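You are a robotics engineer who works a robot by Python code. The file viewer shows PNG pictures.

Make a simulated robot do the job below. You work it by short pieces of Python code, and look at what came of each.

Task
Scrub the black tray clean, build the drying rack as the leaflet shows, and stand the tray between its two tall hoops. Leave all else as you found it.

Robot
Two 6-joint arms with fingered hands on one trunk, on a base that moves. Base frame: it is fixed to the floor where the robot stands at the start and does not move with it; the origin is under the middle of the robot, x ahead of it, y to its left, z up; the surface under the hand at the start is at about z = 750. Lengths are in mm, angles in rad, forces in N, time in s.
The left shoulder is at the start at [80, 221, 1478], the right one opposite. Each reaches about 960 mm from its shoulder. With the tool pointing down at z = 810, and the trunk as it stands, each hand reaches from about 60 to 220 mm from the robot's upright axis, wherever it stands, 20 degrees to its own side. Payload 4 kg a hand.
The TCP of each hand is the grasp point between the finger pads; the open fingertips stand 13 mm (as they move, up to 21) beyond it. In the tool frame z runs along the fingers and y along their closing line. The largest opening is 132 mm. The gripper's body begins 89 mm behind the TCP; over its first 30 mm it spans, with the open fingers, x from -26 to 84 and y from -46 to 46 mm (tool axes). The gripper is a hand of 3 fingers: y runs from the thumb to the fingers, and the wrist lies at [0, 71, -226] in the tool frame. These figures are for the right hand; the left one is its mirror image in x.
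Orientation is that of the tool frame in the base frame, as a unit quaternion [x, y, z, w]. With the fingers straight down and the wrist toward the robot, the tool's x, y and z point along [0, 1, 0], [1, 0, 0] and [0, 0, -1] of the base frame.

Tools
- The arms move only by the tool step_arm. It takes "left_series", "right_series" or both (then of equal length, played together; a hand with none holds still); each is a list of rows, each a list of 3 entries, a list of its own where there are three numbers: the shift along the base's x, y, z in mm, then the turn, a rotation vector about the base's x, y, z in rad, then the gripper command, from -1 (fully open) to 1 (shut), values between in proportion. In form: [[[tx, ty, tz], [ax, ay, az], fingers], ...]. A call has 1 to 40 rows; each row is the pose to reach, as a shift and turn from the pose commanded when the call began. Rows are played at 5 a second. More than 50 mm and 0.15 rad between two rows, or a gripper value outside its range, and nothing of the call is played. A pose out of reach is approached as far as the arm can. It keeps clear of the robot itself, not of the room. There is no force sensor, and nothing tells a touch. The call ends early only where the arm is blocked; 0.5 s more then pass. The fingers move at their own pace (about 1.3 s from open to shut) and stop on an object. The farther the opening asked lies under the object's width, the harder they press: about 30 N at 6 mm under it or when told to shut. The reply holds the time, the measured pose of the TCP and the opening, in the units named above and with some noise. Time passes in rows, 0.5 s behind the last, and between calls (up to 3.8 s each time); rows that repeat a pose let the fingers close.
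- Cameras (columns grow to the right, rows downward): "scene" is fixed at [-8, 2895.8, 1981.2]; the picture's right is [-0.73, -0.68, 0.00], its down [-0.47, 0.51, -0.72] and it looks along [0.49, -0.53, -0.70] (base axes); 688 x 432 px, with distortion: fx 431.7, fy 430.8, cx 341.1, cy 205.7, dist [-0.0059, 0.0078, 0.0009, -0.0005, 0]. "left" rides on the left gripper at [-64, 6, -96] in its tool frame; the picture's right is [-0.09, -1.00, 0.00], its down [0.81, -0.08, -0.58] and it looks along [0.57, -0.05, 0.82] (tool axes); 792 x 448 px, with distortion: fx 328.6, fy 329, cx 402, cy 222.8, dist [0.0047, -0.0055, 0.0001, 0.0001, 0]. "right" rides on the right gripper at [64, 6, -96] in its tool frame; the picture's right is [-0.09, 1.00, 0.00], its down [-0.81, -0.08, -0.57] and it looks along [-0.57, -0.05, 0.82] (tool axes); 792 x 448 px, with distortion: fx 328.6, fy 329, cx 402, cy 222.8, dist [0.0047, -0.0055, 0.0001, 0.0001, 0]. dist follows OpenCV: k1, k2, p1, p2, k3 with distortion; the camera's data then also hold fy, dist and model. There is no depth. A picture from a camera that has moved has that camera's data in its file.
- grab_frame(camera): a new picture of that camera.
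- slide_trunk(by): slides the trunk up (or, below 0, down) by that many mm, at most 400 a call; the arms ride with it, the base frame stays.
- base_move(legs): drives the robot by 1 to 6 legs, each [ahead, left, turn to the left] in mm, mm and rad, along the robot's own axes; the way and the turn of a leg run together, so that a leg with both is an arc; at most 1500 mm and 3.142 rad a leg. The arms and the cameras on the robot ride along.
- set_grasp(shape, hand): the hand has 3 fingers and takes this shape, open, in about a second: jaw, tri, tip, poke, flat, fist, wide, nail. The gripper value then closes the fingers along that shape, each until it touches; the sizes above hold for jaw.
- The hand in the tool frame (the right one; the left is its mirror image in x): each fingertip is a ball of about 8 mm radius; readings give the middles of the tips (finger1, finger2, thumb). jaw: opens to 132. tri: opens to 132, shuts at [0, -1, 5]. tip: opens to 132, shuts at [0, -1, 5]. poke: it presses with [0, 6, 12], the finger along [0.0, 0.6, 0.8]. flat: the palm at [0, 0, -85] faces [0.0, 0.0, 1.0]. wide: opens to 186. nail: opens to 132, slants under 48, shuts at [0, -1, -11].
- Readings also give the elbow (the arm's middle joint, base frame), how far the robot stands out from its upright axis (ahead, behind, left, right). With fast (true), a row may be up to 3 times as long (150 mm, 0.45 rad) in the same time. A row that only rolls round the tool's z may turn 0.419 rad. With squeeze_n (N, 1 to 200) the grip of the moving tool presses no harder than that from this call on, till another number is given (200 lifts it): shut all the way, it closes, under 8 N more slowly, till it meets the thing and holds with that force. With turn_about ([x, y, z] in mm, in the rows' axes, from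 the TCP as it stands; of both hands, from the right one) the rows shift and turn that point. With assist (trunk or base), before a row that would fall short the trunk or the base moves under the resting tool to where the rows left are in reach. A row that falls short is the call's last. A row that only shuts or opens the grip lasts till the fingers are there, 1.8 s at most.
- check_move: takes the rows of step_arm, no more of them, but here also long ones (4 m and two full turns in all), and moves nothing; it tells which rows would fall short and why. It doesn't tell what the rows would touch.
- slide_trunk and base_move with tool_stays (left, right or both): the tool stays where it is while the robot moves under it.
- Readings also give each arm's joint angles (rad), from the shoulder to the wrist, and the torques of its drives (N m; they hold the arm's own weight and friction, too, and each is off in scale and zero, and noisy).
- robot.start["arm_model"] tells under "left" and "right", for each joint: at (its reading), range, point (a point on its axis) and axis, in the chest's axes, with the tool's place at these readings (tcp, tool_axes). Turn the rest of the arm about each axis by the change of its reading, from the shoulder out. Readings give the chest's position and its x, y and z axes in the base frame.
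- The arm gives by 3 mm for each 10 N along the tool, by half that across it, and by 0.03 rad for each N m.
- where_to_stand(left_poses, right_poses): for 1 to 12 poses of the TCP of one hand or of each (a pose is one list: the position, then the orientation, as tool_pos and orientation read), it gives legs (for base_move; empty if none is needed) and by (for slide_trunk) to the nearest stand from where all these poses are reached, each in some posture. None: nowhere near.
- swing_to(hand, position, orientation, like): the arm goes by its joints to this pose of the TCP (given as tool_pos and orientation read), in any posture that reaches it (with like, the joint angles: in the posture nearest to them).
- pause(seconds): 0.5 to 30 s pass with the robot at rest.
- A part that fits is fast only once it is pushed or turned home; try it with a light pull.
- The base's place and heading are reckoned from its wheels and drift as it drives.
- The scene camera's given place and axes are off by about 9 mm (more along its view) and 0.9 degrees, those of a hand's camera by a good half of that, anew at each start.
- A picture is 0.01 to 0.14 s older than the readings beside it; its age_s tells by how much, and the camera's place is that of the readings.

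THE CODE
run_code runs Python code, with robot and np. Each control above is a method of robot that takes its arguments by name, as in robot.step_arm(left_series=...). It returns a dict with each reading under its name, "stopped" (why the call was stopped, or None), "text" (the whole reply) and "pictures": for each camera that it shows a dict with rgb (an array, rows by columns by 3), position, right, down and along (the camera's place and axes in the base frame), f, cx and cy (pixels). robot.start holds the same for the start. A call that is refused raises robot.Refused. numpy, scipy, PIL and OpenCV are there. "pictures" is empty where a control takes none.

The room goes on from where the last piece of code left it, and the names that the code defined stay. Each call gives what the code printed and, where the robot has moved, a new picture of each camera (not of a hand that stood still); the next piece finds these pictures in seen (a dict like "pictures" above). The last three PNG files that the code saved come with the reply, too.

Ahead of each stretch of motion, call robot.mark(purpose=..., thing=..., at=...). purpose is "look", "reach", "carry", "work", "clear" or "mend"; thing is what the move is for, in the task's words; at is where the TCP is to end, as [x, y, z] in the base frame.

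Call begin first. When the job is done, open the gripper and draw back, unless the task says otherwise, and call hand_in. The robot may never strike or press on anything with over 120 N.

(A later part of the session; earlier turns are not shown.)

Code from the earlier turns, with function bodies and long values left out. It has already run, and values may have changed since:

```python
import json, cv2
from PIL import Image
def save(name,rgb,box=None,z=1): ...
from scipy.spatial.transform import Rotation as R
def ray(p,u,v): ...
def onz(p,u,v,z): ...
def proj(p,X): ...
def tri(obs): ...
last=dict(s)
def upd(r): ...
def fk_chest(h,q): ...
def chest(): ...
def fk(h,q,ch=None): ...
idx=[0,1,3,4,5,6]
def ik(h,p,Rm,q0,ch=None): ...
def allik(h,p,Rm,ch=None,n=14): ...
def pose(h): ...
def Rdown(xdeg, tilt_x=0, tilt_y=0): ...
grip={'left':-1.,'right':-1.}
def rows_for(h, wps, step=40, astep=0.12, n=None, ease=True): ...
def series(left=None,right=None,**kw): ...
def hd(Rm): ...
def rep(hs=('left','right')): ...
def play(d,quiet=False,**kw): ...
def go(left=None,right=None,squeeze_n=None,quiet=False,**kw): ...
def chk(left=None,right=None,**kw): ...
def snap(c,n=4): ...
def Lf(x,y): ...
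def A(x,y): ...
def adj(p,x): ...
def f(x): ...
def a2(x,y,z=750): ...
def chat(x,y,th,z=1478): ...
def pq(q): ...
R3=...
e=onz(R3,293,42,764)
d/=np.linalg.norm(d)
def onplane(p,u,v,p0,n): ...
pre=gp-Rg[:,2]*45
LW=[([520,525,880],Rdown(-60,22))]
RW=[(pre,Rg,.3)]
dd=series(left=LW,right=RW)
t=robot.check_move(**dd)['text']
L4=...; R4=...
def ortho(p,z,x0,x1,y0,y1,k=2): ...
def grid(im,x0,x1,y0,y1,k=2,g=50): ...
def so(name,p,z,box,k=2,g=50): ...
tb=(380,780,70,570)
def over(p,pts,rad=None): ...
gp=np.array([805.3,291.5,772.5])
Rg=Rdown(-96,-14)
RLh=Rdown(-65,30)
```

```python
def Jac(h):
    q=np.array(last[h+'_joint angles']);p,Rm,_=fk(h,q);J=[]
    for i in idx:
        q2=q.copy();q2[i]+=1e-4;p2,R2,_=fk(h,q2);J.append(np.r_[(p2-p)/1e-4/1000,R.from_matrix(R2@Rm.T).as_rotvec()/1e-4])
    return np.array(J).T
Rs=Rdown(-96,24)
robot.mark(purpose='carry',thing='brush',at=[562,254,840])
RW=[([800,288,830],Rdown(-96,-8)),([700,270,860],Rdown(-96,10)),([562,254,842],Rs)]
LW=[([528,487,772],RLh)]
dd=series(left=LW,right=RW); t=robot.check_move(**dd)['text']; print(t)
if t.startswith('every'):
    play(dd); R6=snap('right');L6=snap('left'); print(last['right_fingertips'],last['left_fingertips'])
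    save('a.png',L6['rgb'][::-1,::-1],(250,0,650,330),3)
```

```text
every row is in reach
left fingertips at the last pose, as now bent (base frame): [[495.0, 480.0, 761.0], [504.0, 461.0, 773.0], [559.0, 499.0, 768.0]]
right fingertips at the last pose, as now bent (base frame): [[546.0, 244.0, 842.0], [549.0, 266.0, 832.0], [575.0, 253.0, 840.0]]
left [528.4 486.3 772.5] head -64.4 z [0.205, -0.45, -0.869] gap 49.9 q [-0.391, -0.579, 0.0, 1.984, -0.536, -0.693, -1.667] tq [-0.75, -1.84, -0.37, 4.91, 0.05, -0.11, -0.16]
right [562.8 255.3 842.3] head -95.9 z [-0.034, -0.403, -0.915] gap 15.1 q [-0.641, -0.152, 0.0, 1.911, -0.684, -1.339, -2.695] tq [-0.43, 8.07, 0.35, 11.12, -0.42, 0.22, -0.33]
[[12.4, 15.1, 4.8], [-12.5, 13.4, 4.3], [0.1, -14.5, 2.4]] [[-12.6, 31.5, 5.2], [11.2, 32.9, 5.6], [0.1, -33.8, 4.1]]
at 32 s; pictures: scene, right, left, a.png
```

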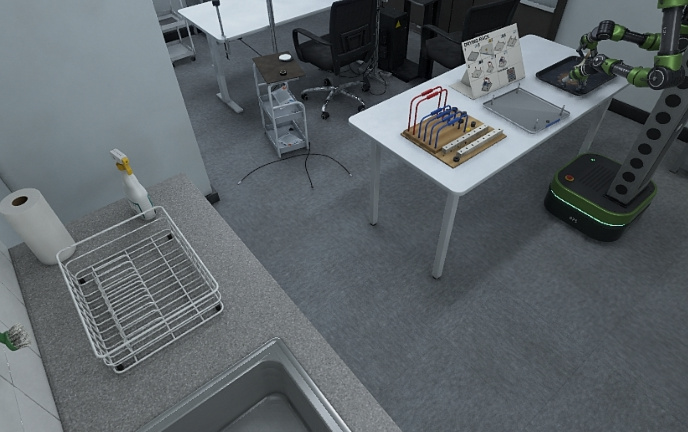

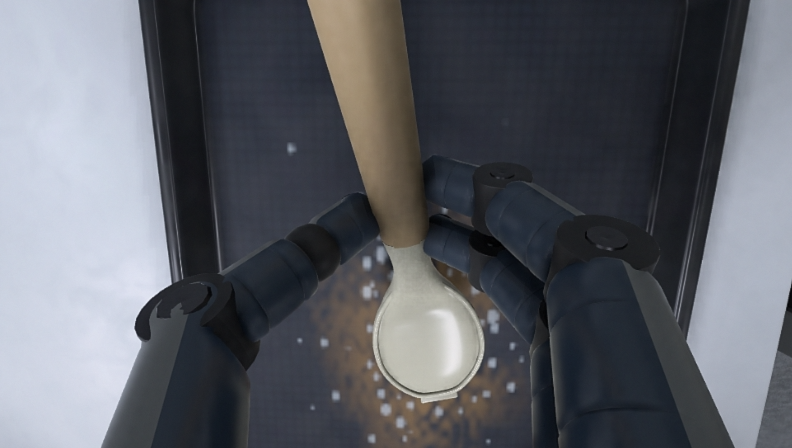

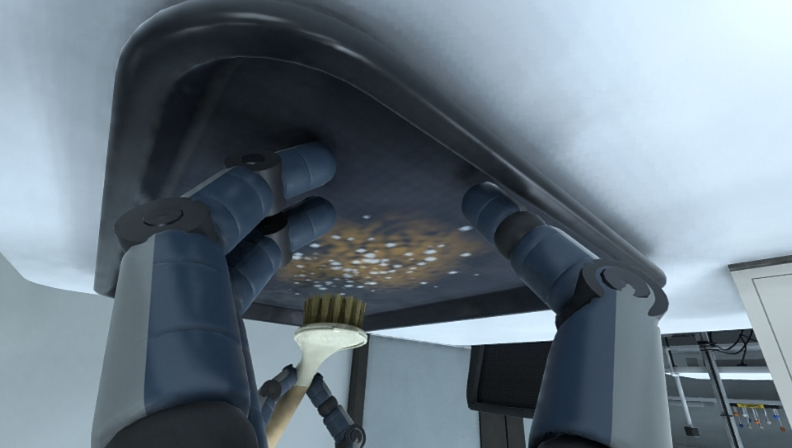

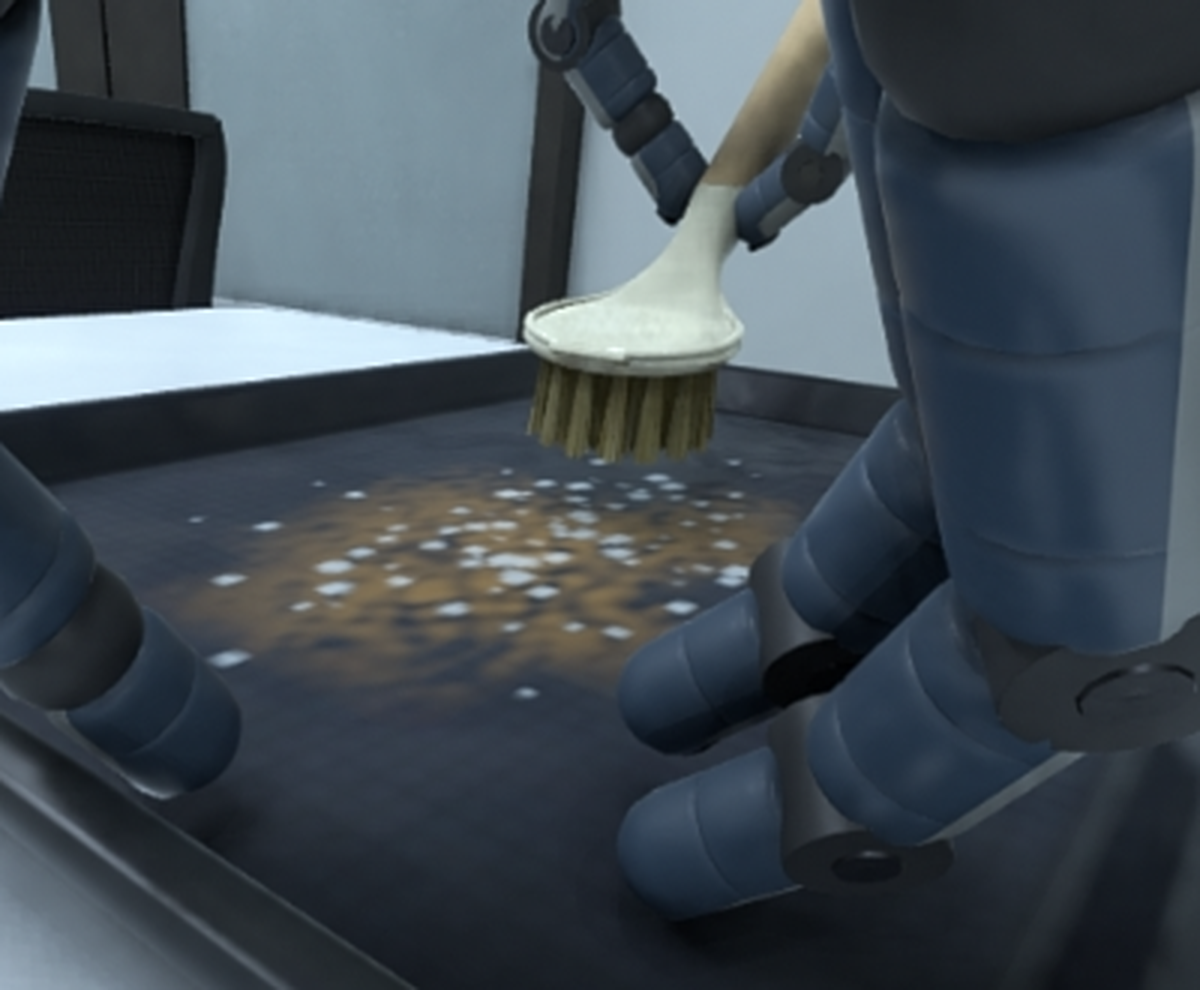

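```python
def Lc(x,y,x0=250,y0=0,z=3): return 791-(x0+(x+.5)/z-.5),447-(y0+(y+.5)/z-.5)
T,er=tri([(R6,438,399),(L6,*Lc(590,352))]);print('tab',T,er)
n=np.array([T[0],T[1],0])-np.array([L6['position'][0],L6['position'][1],0]);n/=np.linalg.norm(n)
print('br front',onplane(L6,*Lc(578,457),T+n*8,n), 'left',onplane(L6,*Lc(530,432),T+n*35,n),'right',onplane(L6,*Lc(712,447),T+n*30,n))
print('plate',onplane(L6,*Lc(524,328),T+n*35,n),onplane(L6,*Lc(744,335),T+n*30,n))
print('fleck',tri([(R6,312,408),(L6,*Lc(267,526))]),tri([(L4,420,153),(L6,*Lc(230,659))]))
print('head R',onz(R6,373,340,T[2]),onz(R6,485,340,T[2]),onz(R6,438,399,T[2]),onz(R6,420,287,T[2]))
print(last['right_joint torques'])
so('a.png',R6,753,tb)
```

```text
tab [559.99 363.86 798.37] [np.float64(4.609574569059039), np.float64(4.609574569059319)]
br front [558.48 354.7  772.19] left [580.05 334.09 771.78] right [535.22 322.11 772.78]
plate [583.87 335.57 797.46] [532.63 321.11 799.89]
fleck (array([642.25, 383.7 , 755.5 ]), [np.float64(14.177482620465375), np.float64(14.177482620465268)]) (array([588.29, 446.32, 745.36]), [np.float64(0.40981262627512866), np.float64(0.4098126262751721)])
head R [592.41 325.93 798.37] [534.26 335.4  798.37] [564.27 366.36 798.37] [562.59 300.76 798.37]
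[-0.43, 8.07, 0.35, 11.12, -0.42, 0.22, -0.33]
at 32 s; pictures: a.png
```

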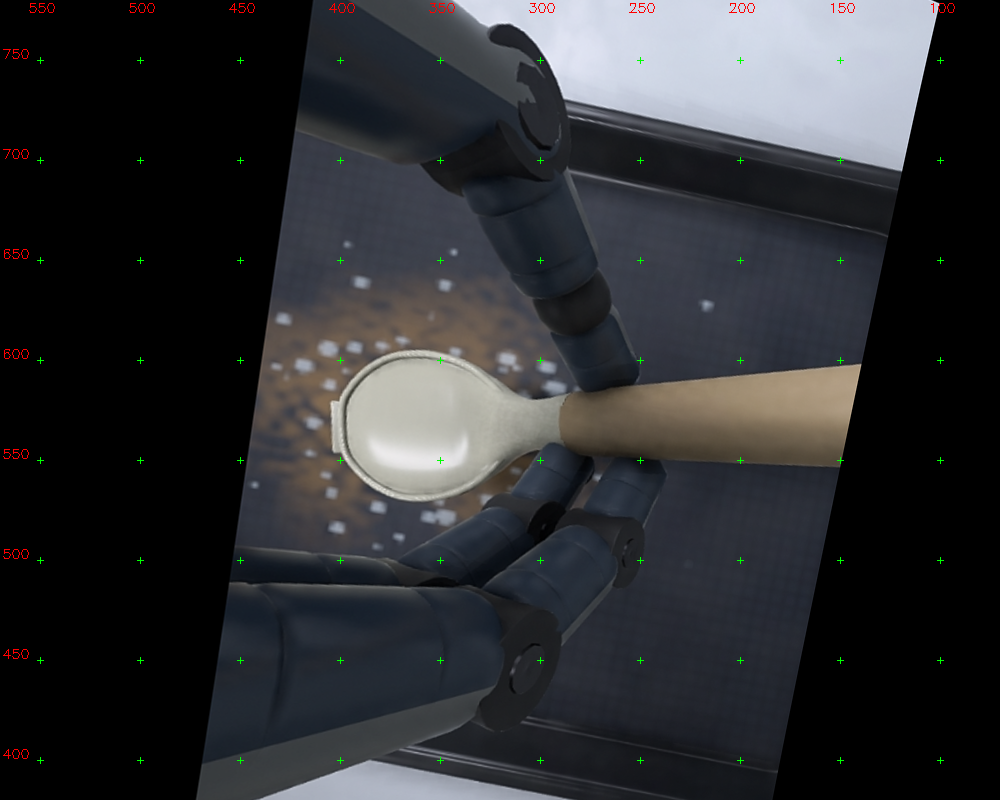

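```python
def rel(h,pts,g=None,rv=None):
    return {h+'_series':[[list(map(float,p)),[0.,0.,0.] if rv is None else list(map(float,rv[i])),float(grip[h] if g is None else (g[i] if hasattr(g,'__len__') else g))] for i,p in enumerate(pts)]}
robot.mark(purpose='work',thing='black tray',at=[562,254,817])
tq0=np.array(last['right_joint torques'])
play({**rel('right',[[0,0,-12],[0,0,-20],[0,0,-25]]),**rel('left',[[0,0,-1],[0,0,-2],[0,0,-2]])})
def Fest(h,tq0):
    dt=(np.array(last[h+'_joint torques'])-tq0)[idx];J=Jac(h)
    return -np.linalg.lstsq(J[:3].T,dt,rcond=None)[0], -dt/J[2]
print(Fest('right',tq0))
R7=snap('right');L7=snap('left'); print(last['right_fingertips'],last['left_fingertips'])
save('a.png',L7['rgb'][::-1,::-1],(250,0,650,330),3)
```

```text
right [561.6 255.3 817.3] head -95.9 z [-0.036, -0.401, -0.915] gap 15.3 q [-0.639, -0.155, 0.0, 1.843, -0.693, -1.281, -2.649] tq [-0.86, 8.93, 0.62, 10.25, -0.48, 0.25, -0.2]
left [528.5 486.3 772.4] head -64.5 z [0.203, -0.453, -0.868] gap 49.8 q [-0.386, -0.578, 0.0, 1.984, -0.524, -0.691, -1.679] tq [-0.7, -2.88, -0.44, 3.31, 0.13, -0.35, -0.4]
(array([-2.39, -0.95,  2.79]), array([-1089.32,    -2.56,     2.45,    -0.52,    -1.78,     3.57]))
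[[12.4, 15.1, 4.8], [-12.5, 13.4, 4.3], [0.8, -14.4, 2.7]] [[-12.6, 31.5, 5.2], [11.2, 32.9, 5.6], [0.1, -33.8, 4.1]]
at 33 s; pictures: scene, right, a.png
```

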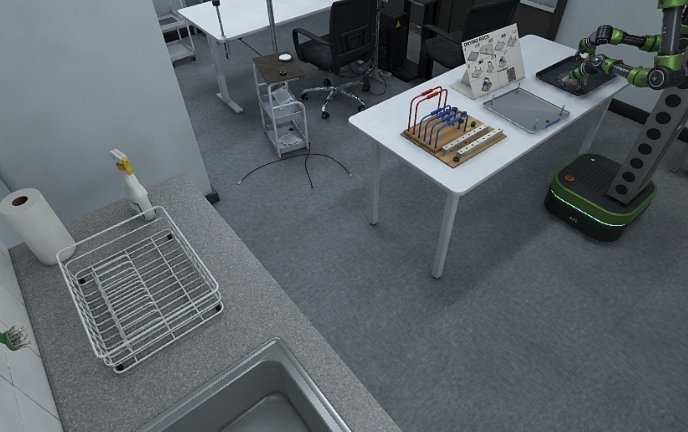

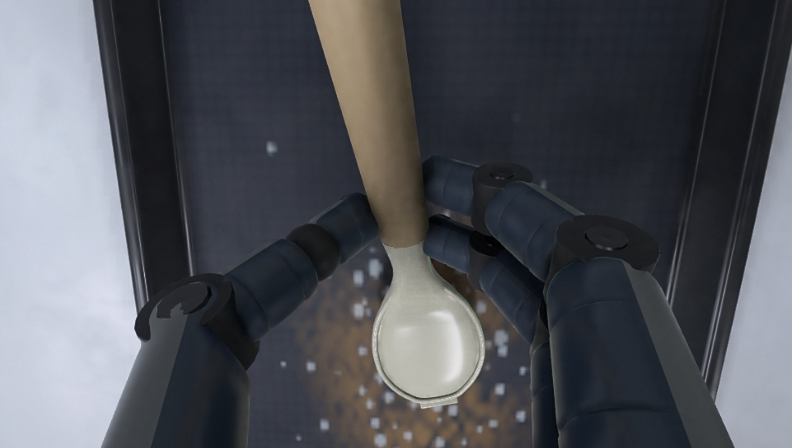

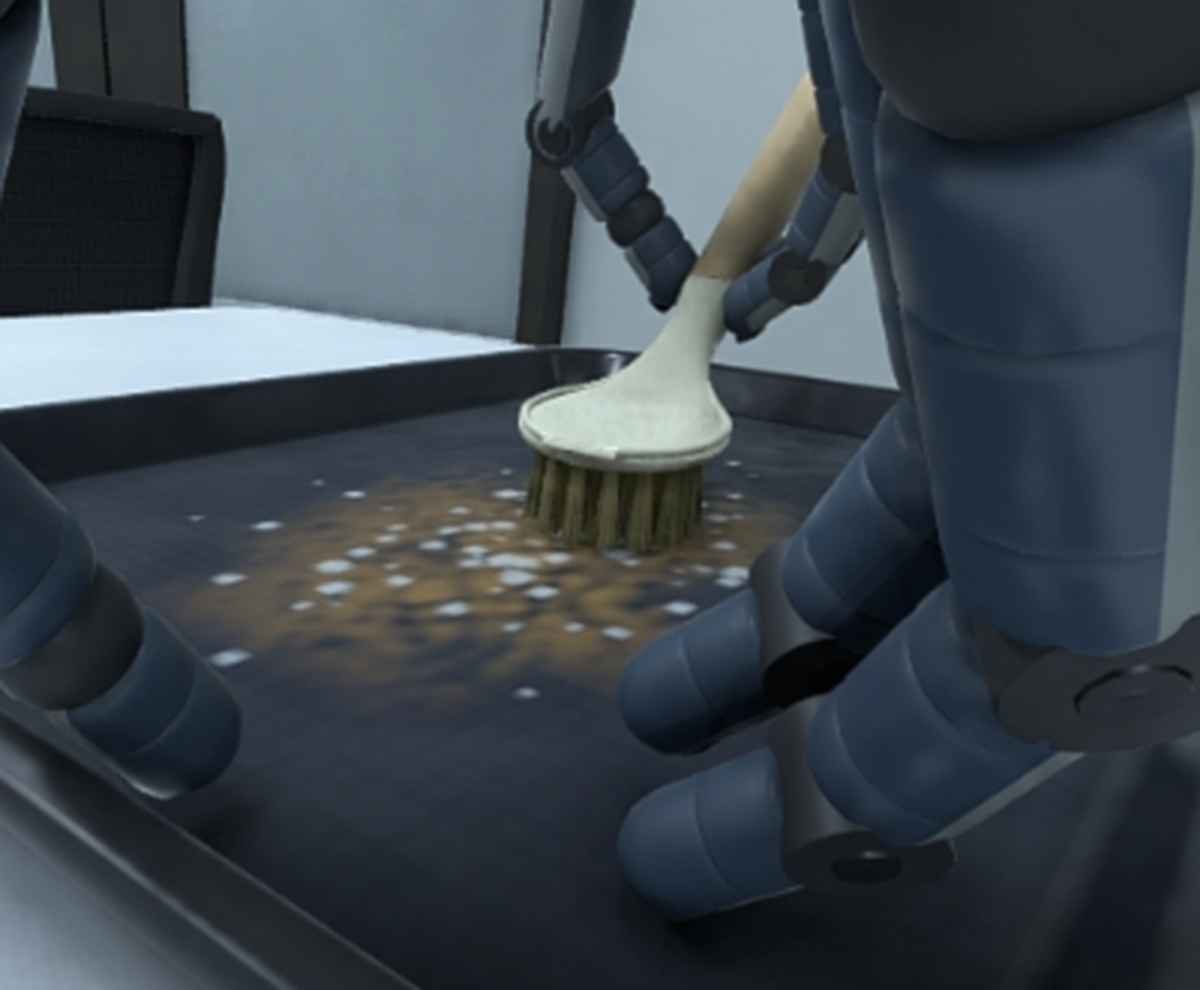

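```python
cmdR=np.array([562,254,817.])
def scrub_rows(wps,step=40):
    pts=[];p=cmdR.copy()
    for w in wps:
        w=np.array(w,float);n=max(1,int(np.ceil(np.linalg.norm(w-p)/step)))
        pts+=[p+(w-p)*(i+1)/n-cmdR for i in range(n)];p=w
    return pts
def scrub(wps,step=40):
    global cmdR
    pts=scrub_rows(wps,step)
    base=np.zeros(3)
    for i in range(0,len(pts),40):
        ch=[p-base for p in pts[i:i+40]]
        dd=rel('right',ch);t=robot.check_move(**dd)['text']
        if not t.startswith('every'): print(t);return
        r=play(dd);cmdR=cmdR+ch[-1];base=base+ch[-1]
        if r['stopped']: return
z=815
scrub([[562,330,z],[560,210,z],[570,330,z],[570,210,z],[562,330,z],[560,190,z]])
R8=snap('right');L8=snap('left'); print(last['right_fingertips'],last['left_fingertips'])
save('a.png',L8['rgb'][::-1,::-1],(250,0,650,330),3)
```

```text
right [558.8 192.2 814.3] head -95.9 z [-0.039, -0.401, -0.915] gap 14.8 q [-0.452, -0.223, 0.0, 1.897, -0.62, -1.157, -2.796] tq [-0.19, 6.38, 0.43, 9.96, -0.51, 0.38, -0.39]
[[12.3, 14.5, 4.8], [-11.9, 14.4, 4.5], [0.8, -14.4, 2.7]] [[-12.1, 33.3, 6.4], [11.2, 32.9, 5.6], [0.1, -33.8, 4.1]]
at 38 s; pictures: scene, right, a.png
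```

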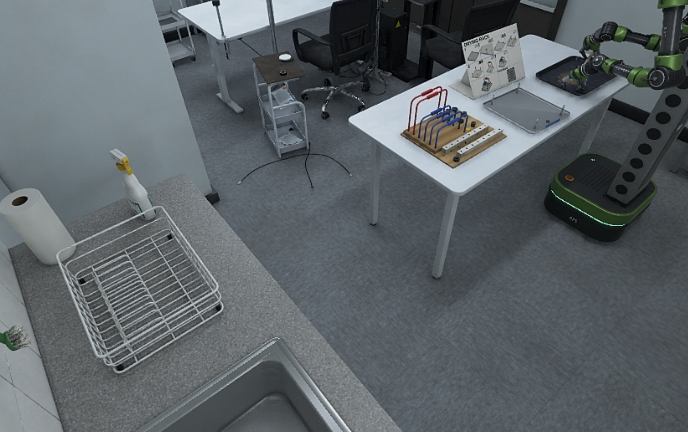

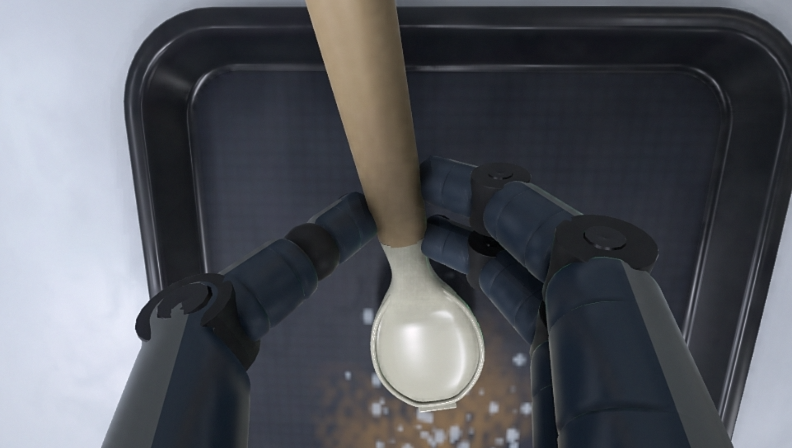

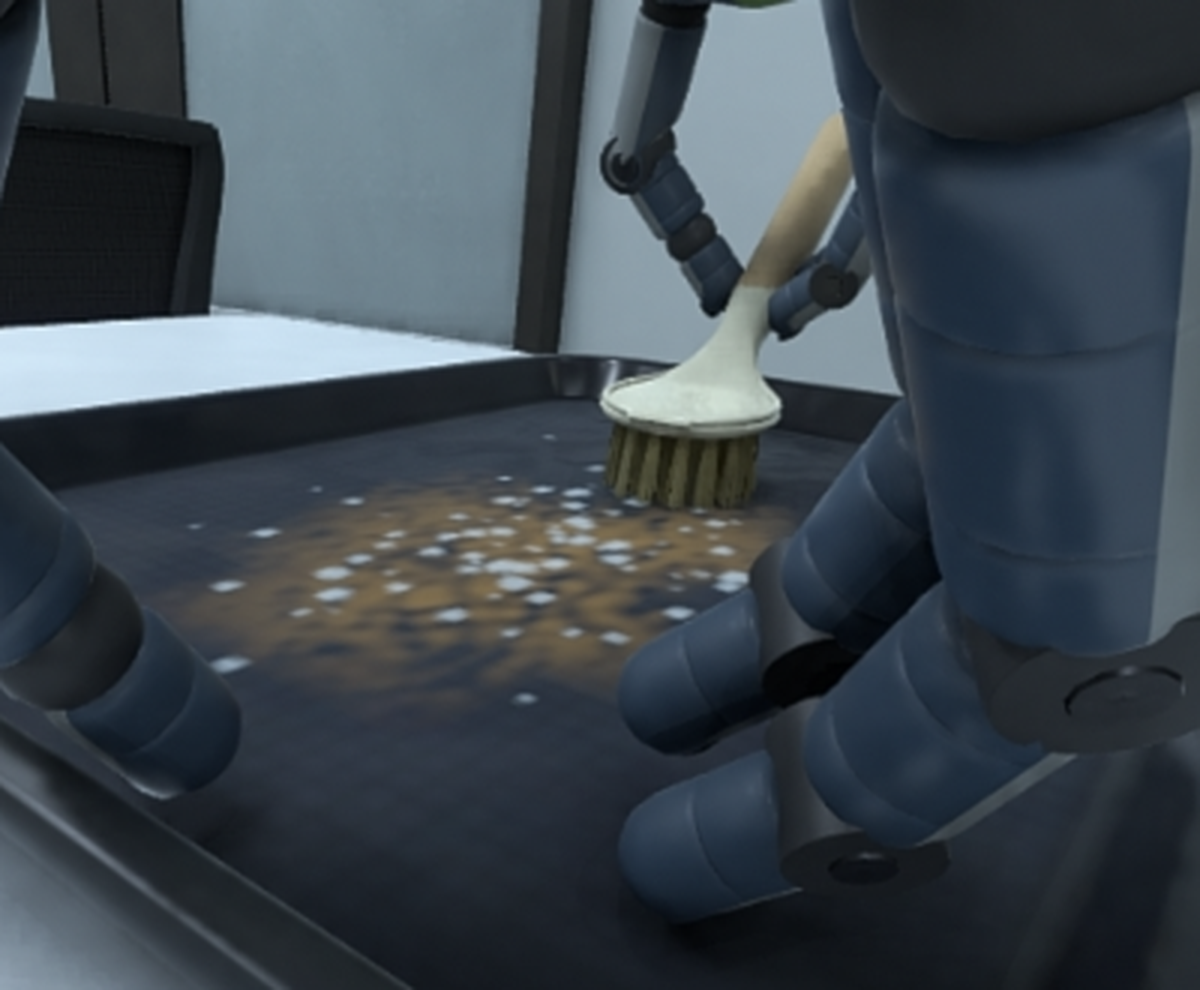

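```python
a=L6['rgb'][150:330,270:520].astype(np.float32);b=L8['rgb'][150:330,270:520].astype(np.float32)
ga,gb=a.mean(2),b.mean(2)
m=np.zeros(ga.shape,np.uint8);m[60:130,70:190]=1
_,W=cv2.findTransformECC(ga,gb,np.eye(2,3,dtype=np.float32),cv2.MOTION_AFFINE,(3,100,1e-5),m,3);print(W)
b2=cv2.warpAffine(b,W,(250,180),flags=cv2.INTER_LINEAR|cv2.WARP_INVERSE_MAP)
b2*=a[m>0].mean()/b2[m>0].mean()
out=np.vstack([a[50:150],b2[50:150],128+4*(b2-a)[50:150]]).clip(0,255).astype(np.uint8)
save('a.png',out,None,4)
save('b.png',np.hstack([R6['rgb'][150:430,300:540],R7['rgb'][150:430,300:540],R8['rgb'][150:430,300:540]]),None,2.2)
```

```text
[[ 1.    0.    0.27]
 [-0.    1.   -1.59]]
at 38 s; pictures: a.png, b.png
```

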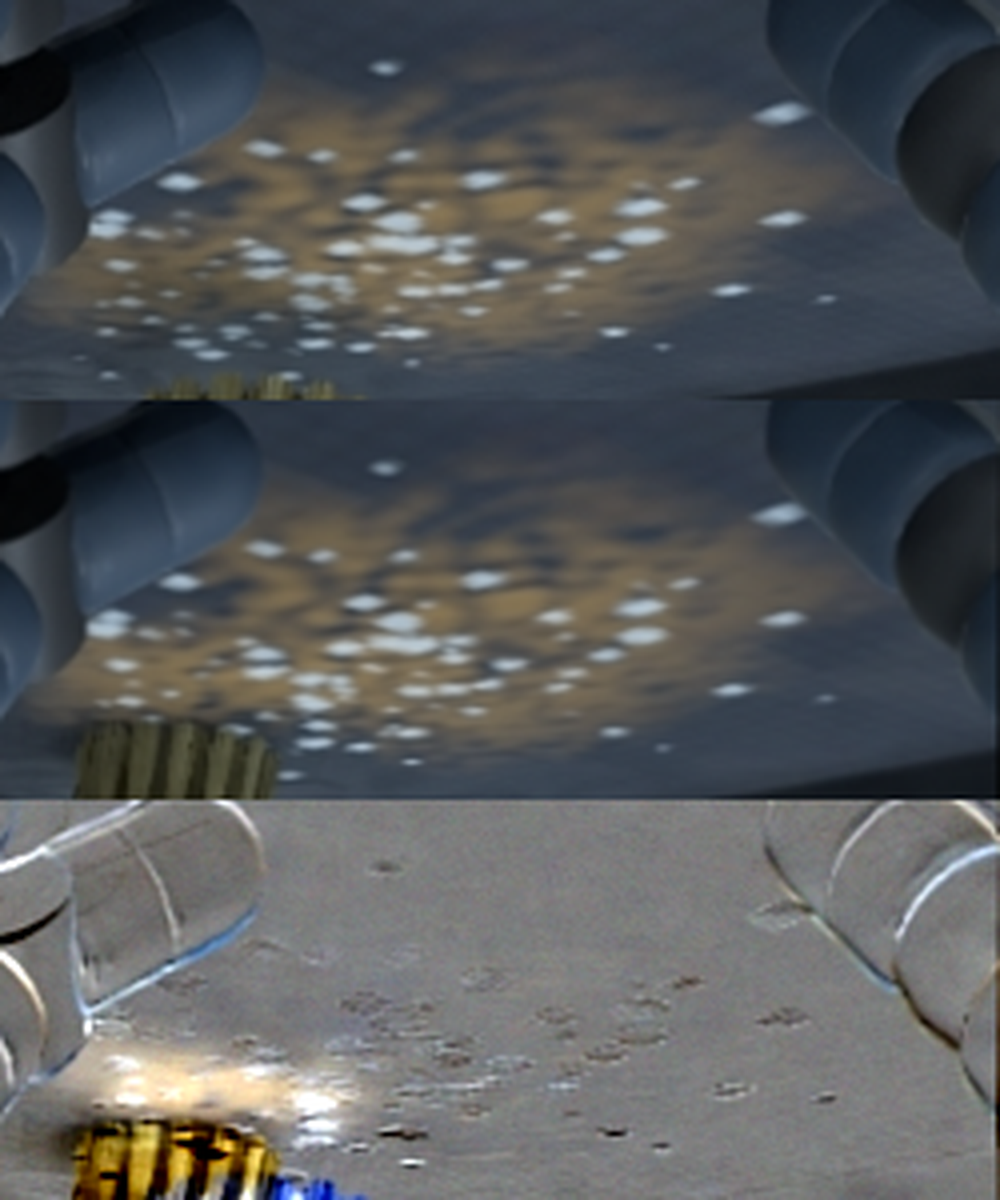

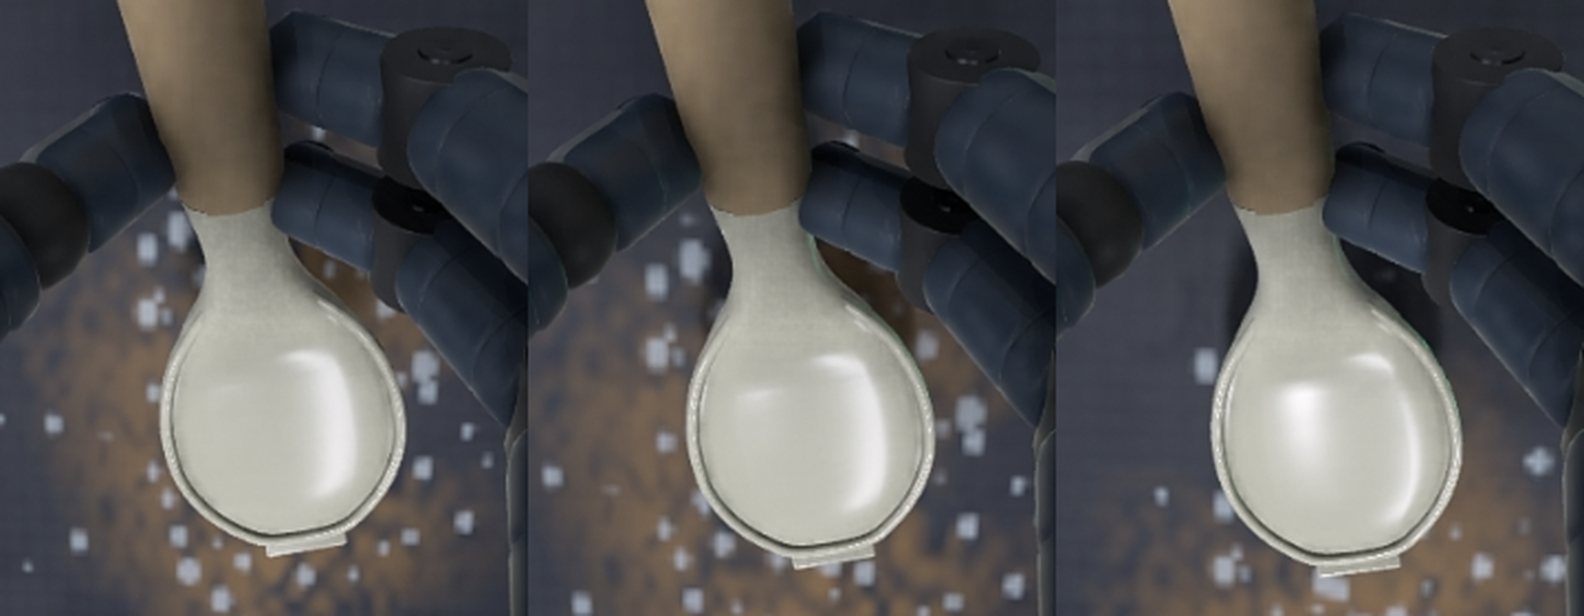

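```python
tq0=np.array(last['right_joint torques'])
z=808
scrub([[562,192,z],[562,310,z],[562,192,z]])
print(Fest('right',tq0))
R9=snap('right');L9=snap('left'); print(last['right_fingertips'],last['left_fingertips'])
save('a.png',L9['rgb'][::-1,::-1],(250,0,650,330),3)
```

```text
right [562.4 194.8 808. ] head -95.9 z [-0.037, -0.397, -0.917] gap 14.9 q [-0.456, -0.216, 0.0, 1.873, -0.623, -1.145, -2.782] tq [-0.35, 5.14, 0.45, 9.7, -0.52, 0.25, -0.41]
(array([ 2.13, -0.26, -0.23]), array([-307.23,    3.72,    0.69,   -0.09,    4.19,   -0.55]))
[[12.3, 14.5, 4.8], [-11.9, 14.4, 4.5], [0.8, -14.4, 2.7]] [[-12.0, 33.6, 5.5], [11.2, 32.9, 5.6], [0.1, -33.8, 4.1]]
at 40 s; pictures: scene, right, a.png
```

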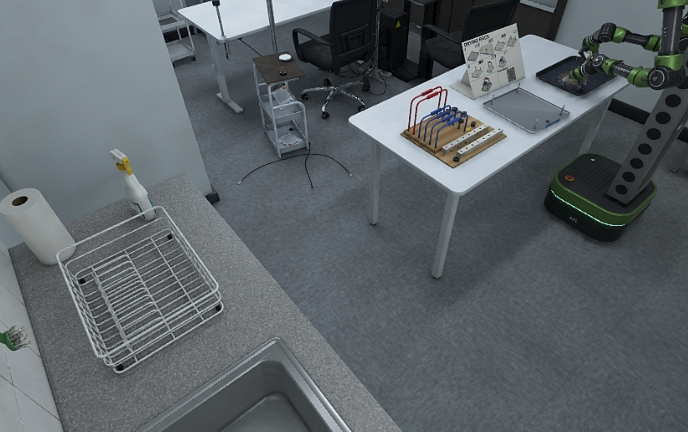

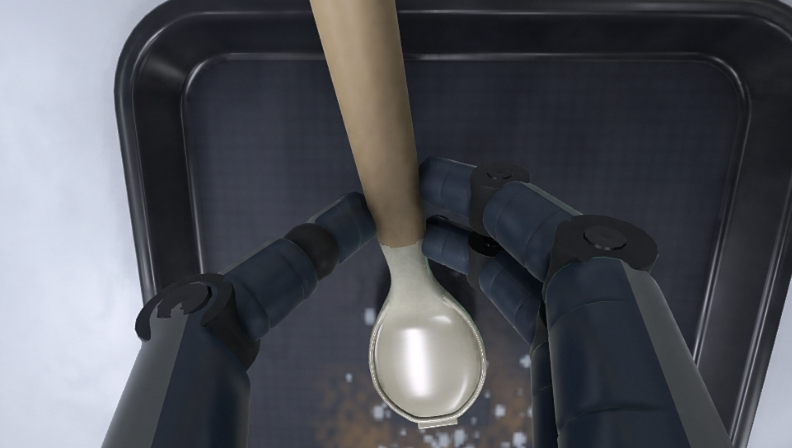

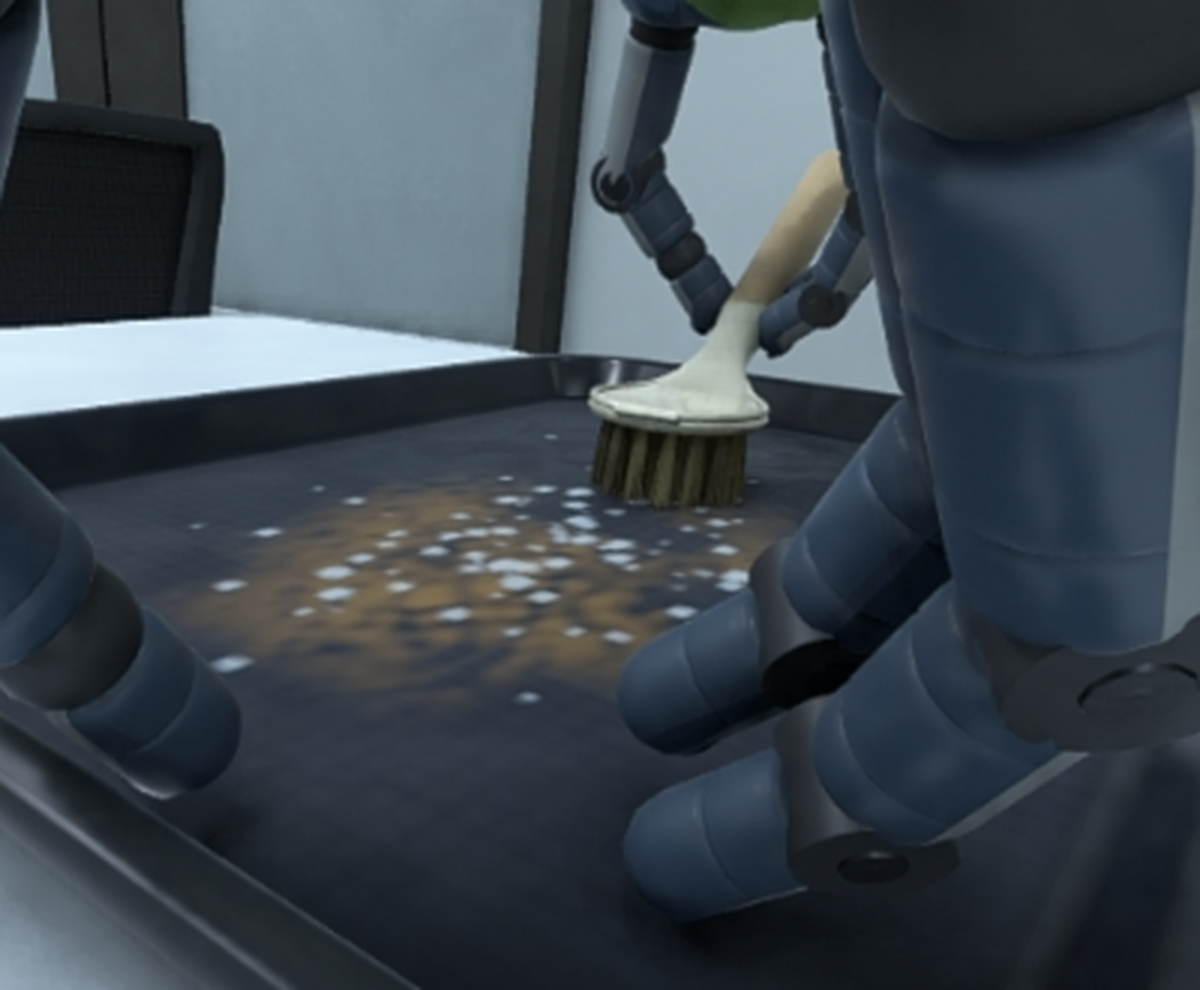

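```python
def cmp(La,Lb,name='a.png'):
    a=La['rgb'][150:330,270:520].astype(np.float32);b=Lb['rgb'][150:330,270:520].astype(np.float32)
    m=np.zeros(a.shape[:2],np.uint8);m[60:130,70:190]=1
    _,W=cv2.findTransformECC(a[...,2].copy(),b[...,2].copy(),np.eye(2,3,dtype=np.float32),cv2.MOTION_TRANSLATION,(3,100,1e-5),m,3);print(W[:,2])
    b2=cv2.warpAffine(b,W,(250,180),flags=cv2.INTER_LINEAR|cv2.WARP_INVERSE_MAP)
    out=np.vstack([a[50:170],b2[50:170],128+4*(b2-a)[50:170]]).clip(0,255).astype(np.uint8)
    save(name,out,None,3)
cmp(L8,L9)
so('b.png',L9,745,(450,700,200,500),3)
```

```text
[-0.69  0.26]
at 40 s; pictures: a.png, b.png
```

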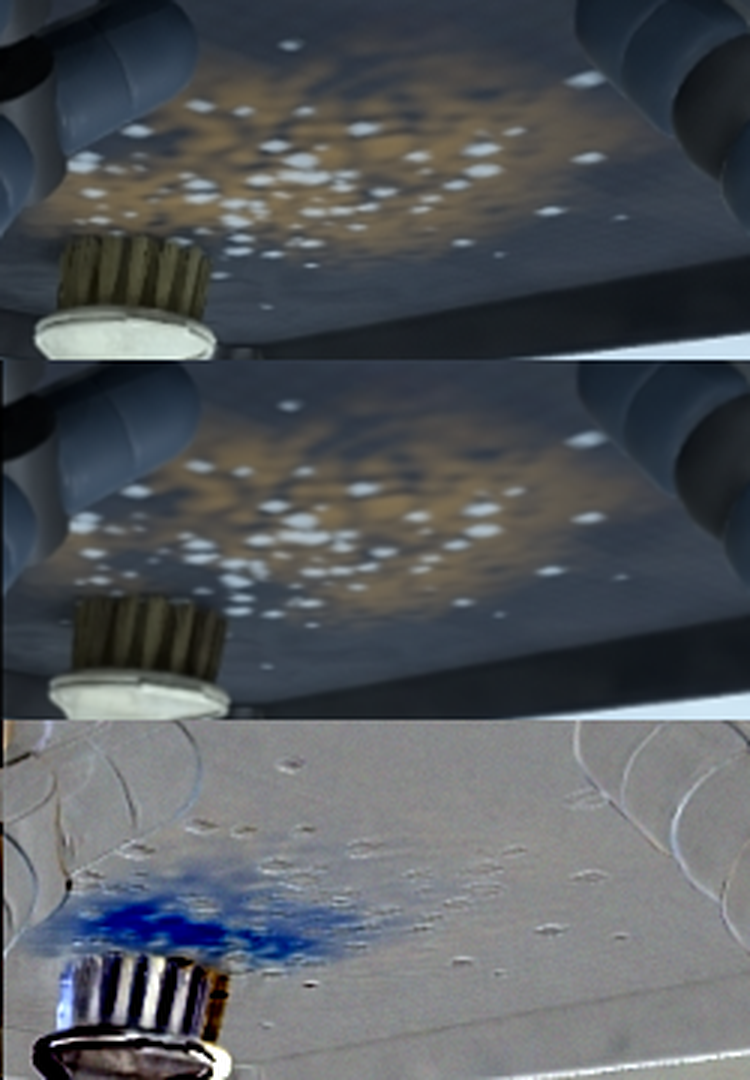

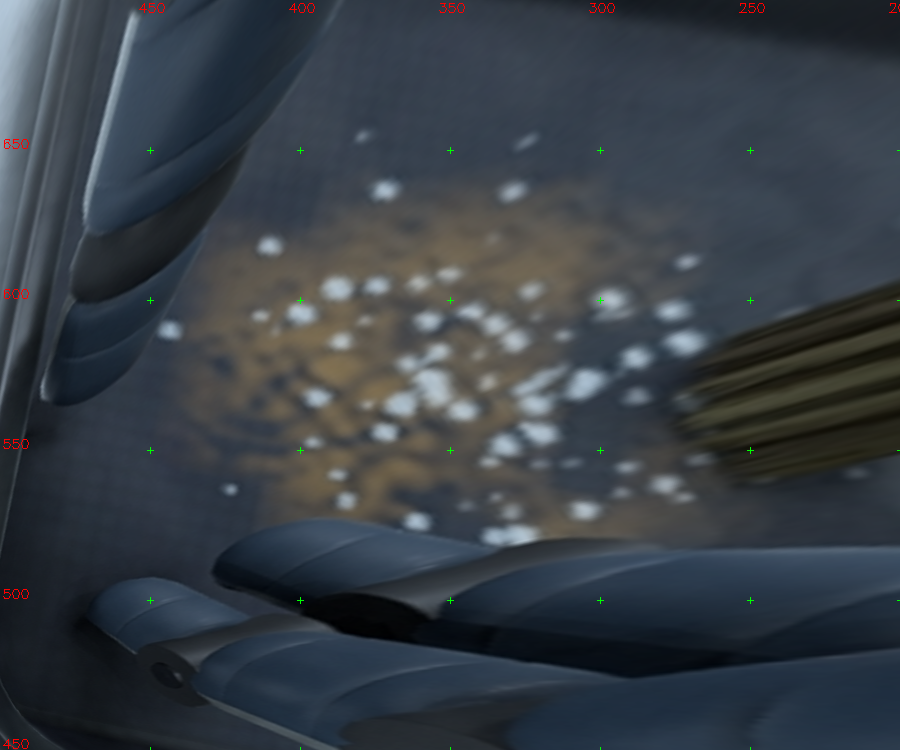

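```python
def stroke(x,y0,y1,zp,zu=812):
    return [[x,y0,zu-3],[x,y0+25,zp],[x,y1-10,zp],[x,y1,zu-2],[x,y1-30,zu]]
def scrub(wps,step=40,**kw):
    global cmdR
    pts=scrub_rows(wps,step)
    base=np.zeros(3)
    for i in range(0,len(pts),40):
        ch=[p-base for p in pts[i:i+40]]
        dd=rel('right',ch);t=robot.check_move(**dd)['text']
        if not t.startswith('every'): print(t);return
        r=play(dd,**kw);cmdR=cmdR+ch[-1];base=base+ch[-1]
        if r['stopped']: return
scrub([[564,215,805],[568,335,805],[568,350,810],[568,320,812],[590,190,812],[595,215,805],[600,335,805],[600,350,810],[598,320,812],[570,170,812]],squeeze_n=60)
R10=snap('right');L10=snap('left'); print(last['right_fingertips'],last['left_fingertips'])
cmp(L9,L10)
```

```text
right [570.1 172.1 812. ] head -95.8 z [-0.04, -0.4, -0.916] gap 14.3 q [-0.375, -0.213, 0.0, 1.88, -0.586, -1.108, -2.861] tq [-0.54, 6.49, 0.62, 10.28, -0.52, 0.39, -0.38]
[[12.3, 14.5, 4.8], [-12.1, 11.8, 5.3], [0.3, -14.2, 2.9]] [[-12.0, 33.6, 5.5], [11.2, 32.9, 5.6], [0.1, -33.8, 4.1]]
[0.25 0.13]
at 45 s; pictures: scene, right, a.png
```

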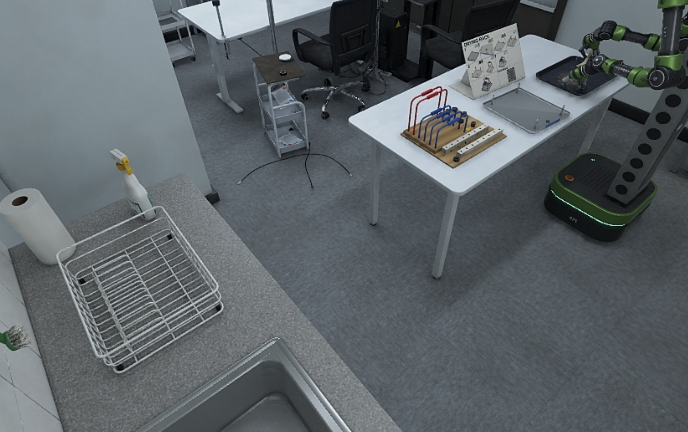

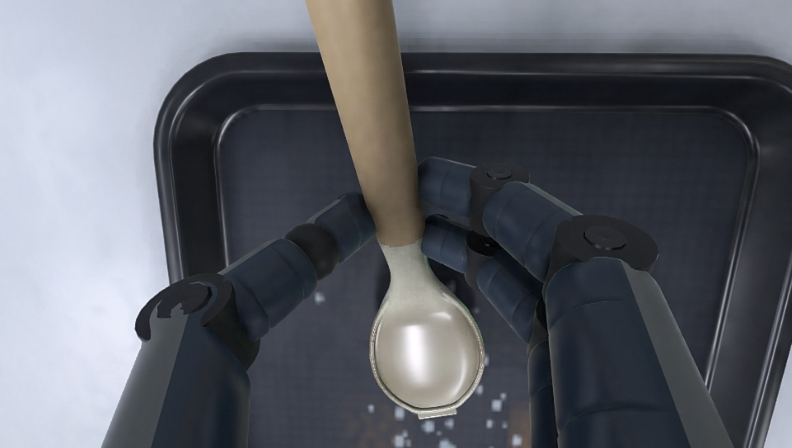

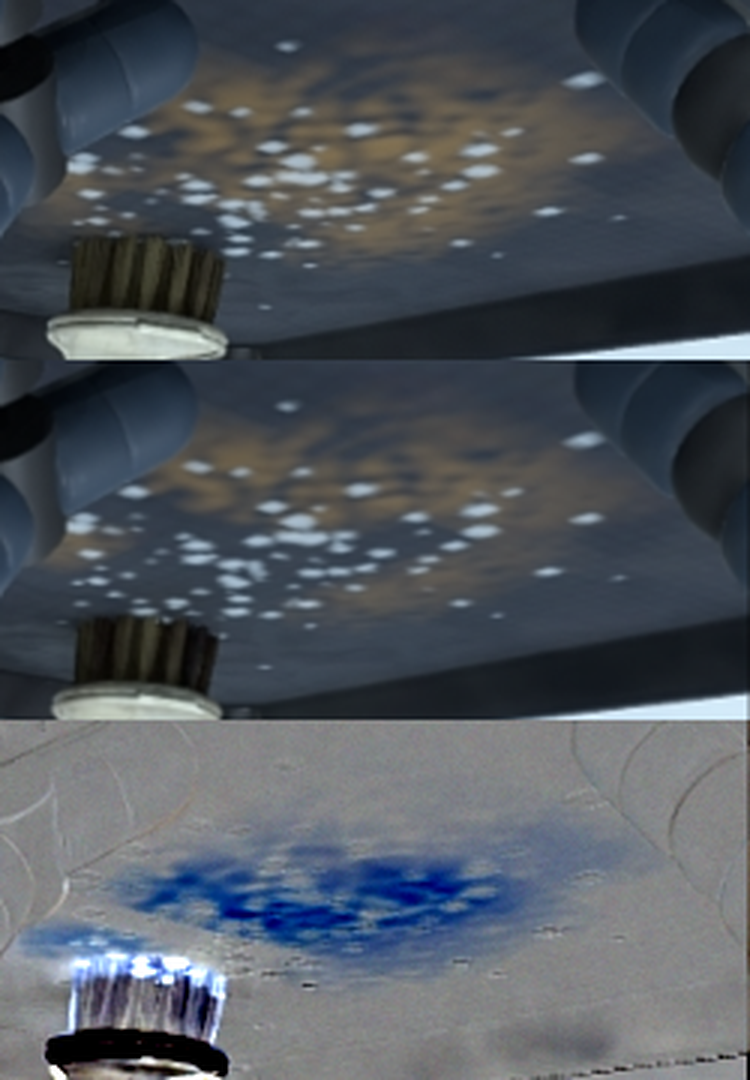

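```python
def scrub(wps,step=40,pitch=0,**kw):
    global cmdR
    pts=scrub_rows(wps,step)
    base=np.zeros(3); ay=pose('right')[1][:,1]
    for i in range(0,len(pts),40):
        ch=[p-base for p in pts[i:i+40]]
        rv=[ay*np.radians(pitch)*min(1,(k+1)/2) if i==0 else np.zeros(3) for k in range(len(ch))]
        dd=rel('right',ch,rv=rv);t=robot.check_move(**dd)['text']
        if not t.startswith('every'): print(t);return
        r=play(dd,**kw);cmdR=cmdR+ch[-1];base=base+ch[-1]
        if r['stopped']: return
zp=810;zu=812
scrub([[600,200,zu],[620,220,zp],[628,345,zp],[615,358,zp],[600,260,zu],[590,270,zp],[595,362,zp],[580,366,zp],[570,280,zu],[562,290,zp],[562,362,zp],[556,362,zp],[540,200,zu],[530,190,zu]],pitch=6)
R11=snap('right');L11=snap('left'); print(last['right_fingertips'],last['left_fingertips'])
cmp(L10,L11)
```

```text
right [529.4 190.  812.6] head -96.4 z [-0.054, -0.496, -0.866] gap 14.5 q [-0.552, -0.269, 0.0, 1.895, -0.757, -1.222, -2.716] tq [-0.87, 4.18, 0.53, 10.62, -0.6, 0.1, -0.31]
[[11.8, 14.3, 4.2], [-12.3, 12.8, 3.8], [0.3, -14.2, 2.9]] [[-12.0, 33.6, 5.5], [11.2, 32.9, 5.6], [0.1, -33.8, 4.1]]
[ 0.5  -0.36]
at 52 s; pictures: scene, right, a.png
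```

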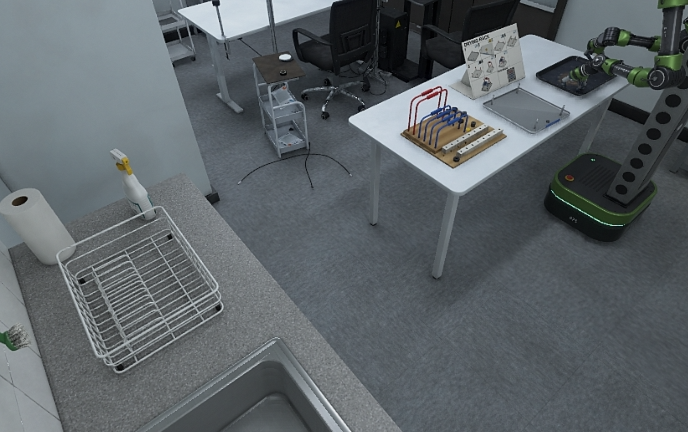

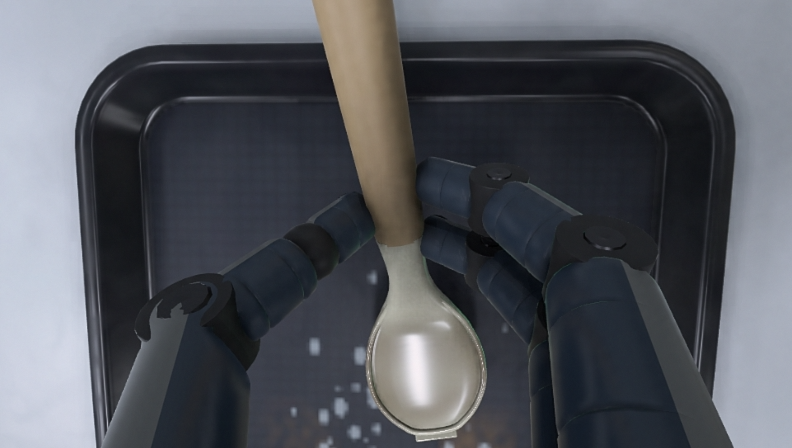

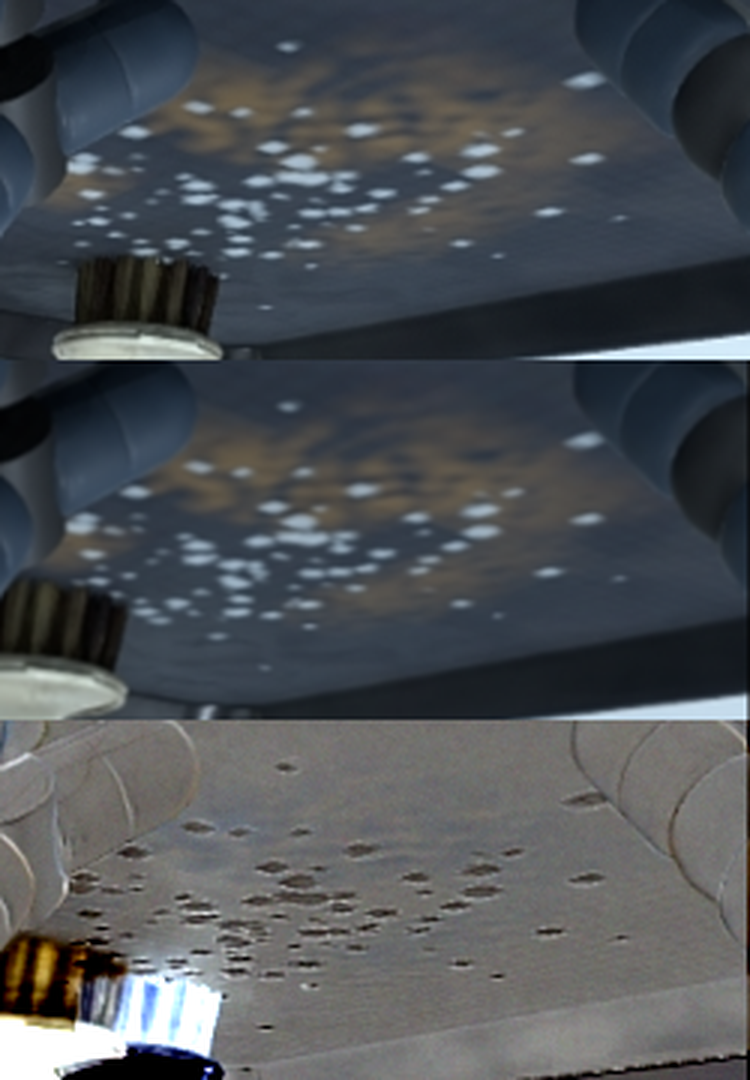

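```python
q=np.array(last['right_joint angles'])
for hdg in(-100,-110,-120):
    for p,t in(([570,270,777],-7),([590,340,790],-37),([560,300,840],-37),([600,200,780],0),([520,280,780],0),([620,430,780],0)):
        qq,e_=ik('right',np.array(p,float),Rdown(hdg,t),q);print(hdg,p,t,pq(qq),round(e_,1))
save('a.png',L11['rgb'][::-1,::-1],(400,20,600,200),6)
```

```text
-100 [570, 270, 777] -7 [-0.34, -0.24, 1.85, -0.18, -0.93, -2.68] 0.0
-100 [590, 340, 790] -37 [-0.22, -0.24, 1.76, 0.48, -0.71, -2.9] 0.0
-100 [560, 300, 840] -37 [-0.07, -0.33, 1.98, 0.54, -0.89, -2.99] 0.0
-100 [600, 200, 780] 0 [-0.19, -0.16, 1.79, -0.17, -0.95, -2.89] 0.0
-100 [520, 280, 780] 0 [-0.52, -0.33, 1.94, -0.4, -1.02, -2.5] 0.0
-100 [620, 430, 780] 0 [-0.77, 0.1, 1.51, -0.53, -1.14, -2.25] 0.0
-110 [570, 270, 777] -7 [-0.39, -0.24, 1.85, -0.34, -0.98, -2.42] 0.0
-110 [590, 340, 790] -37 [-0.29, -0.29, 1.8, 0.19, -0.62, -2.52] 0.0
-110 [560, 300, 840] -37 [-0.14, -0.39, 2.02, 0.33, -0.77, -2.7] 0.0
-110 [600, 200, 780] 0 [-0.23, -0.15, 1.78, -0.32, -1.0, -2.64] 0.0
-110 [520, 280, 780] 0 [-0.56, -0.31, 1.92, -0.51, -1.12, -2.28] 0.0
-110 [620, 430, 780] 0 [-0.79, 0.12, 1.48, -0.6, -1.24, -2.07] 0.0
-120 [570, 270, 777] -7 [-0.43, -0.22, 1.84, -0.47, -1.07, -2.19] 0.0
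-120 [590, 340, 790] -37 [-0.38, -0.32, 1.82, -0.17, -0.61, -2.06] 0.0
-120 [560, 300, 840] -37 [-0.23, -0.43, 2.05, 0.03, -0.71, -2.32] 0.0
-120 [600, 200, 780] 0 [-0.26, -0.13, 1.77, -0.44, -1.08, -2.42] 0.0
-120 [520, 280, 780] 0 [-0.59, -0.29, 1.9, -0.59, -1.23, -2.1] 0.0
-120 [620, 430, 780] 0 [-0.81, 0.15, 1.44, -0.65, -1.34, -1.9] 0.0
at 52 s; pictures: a.png
```

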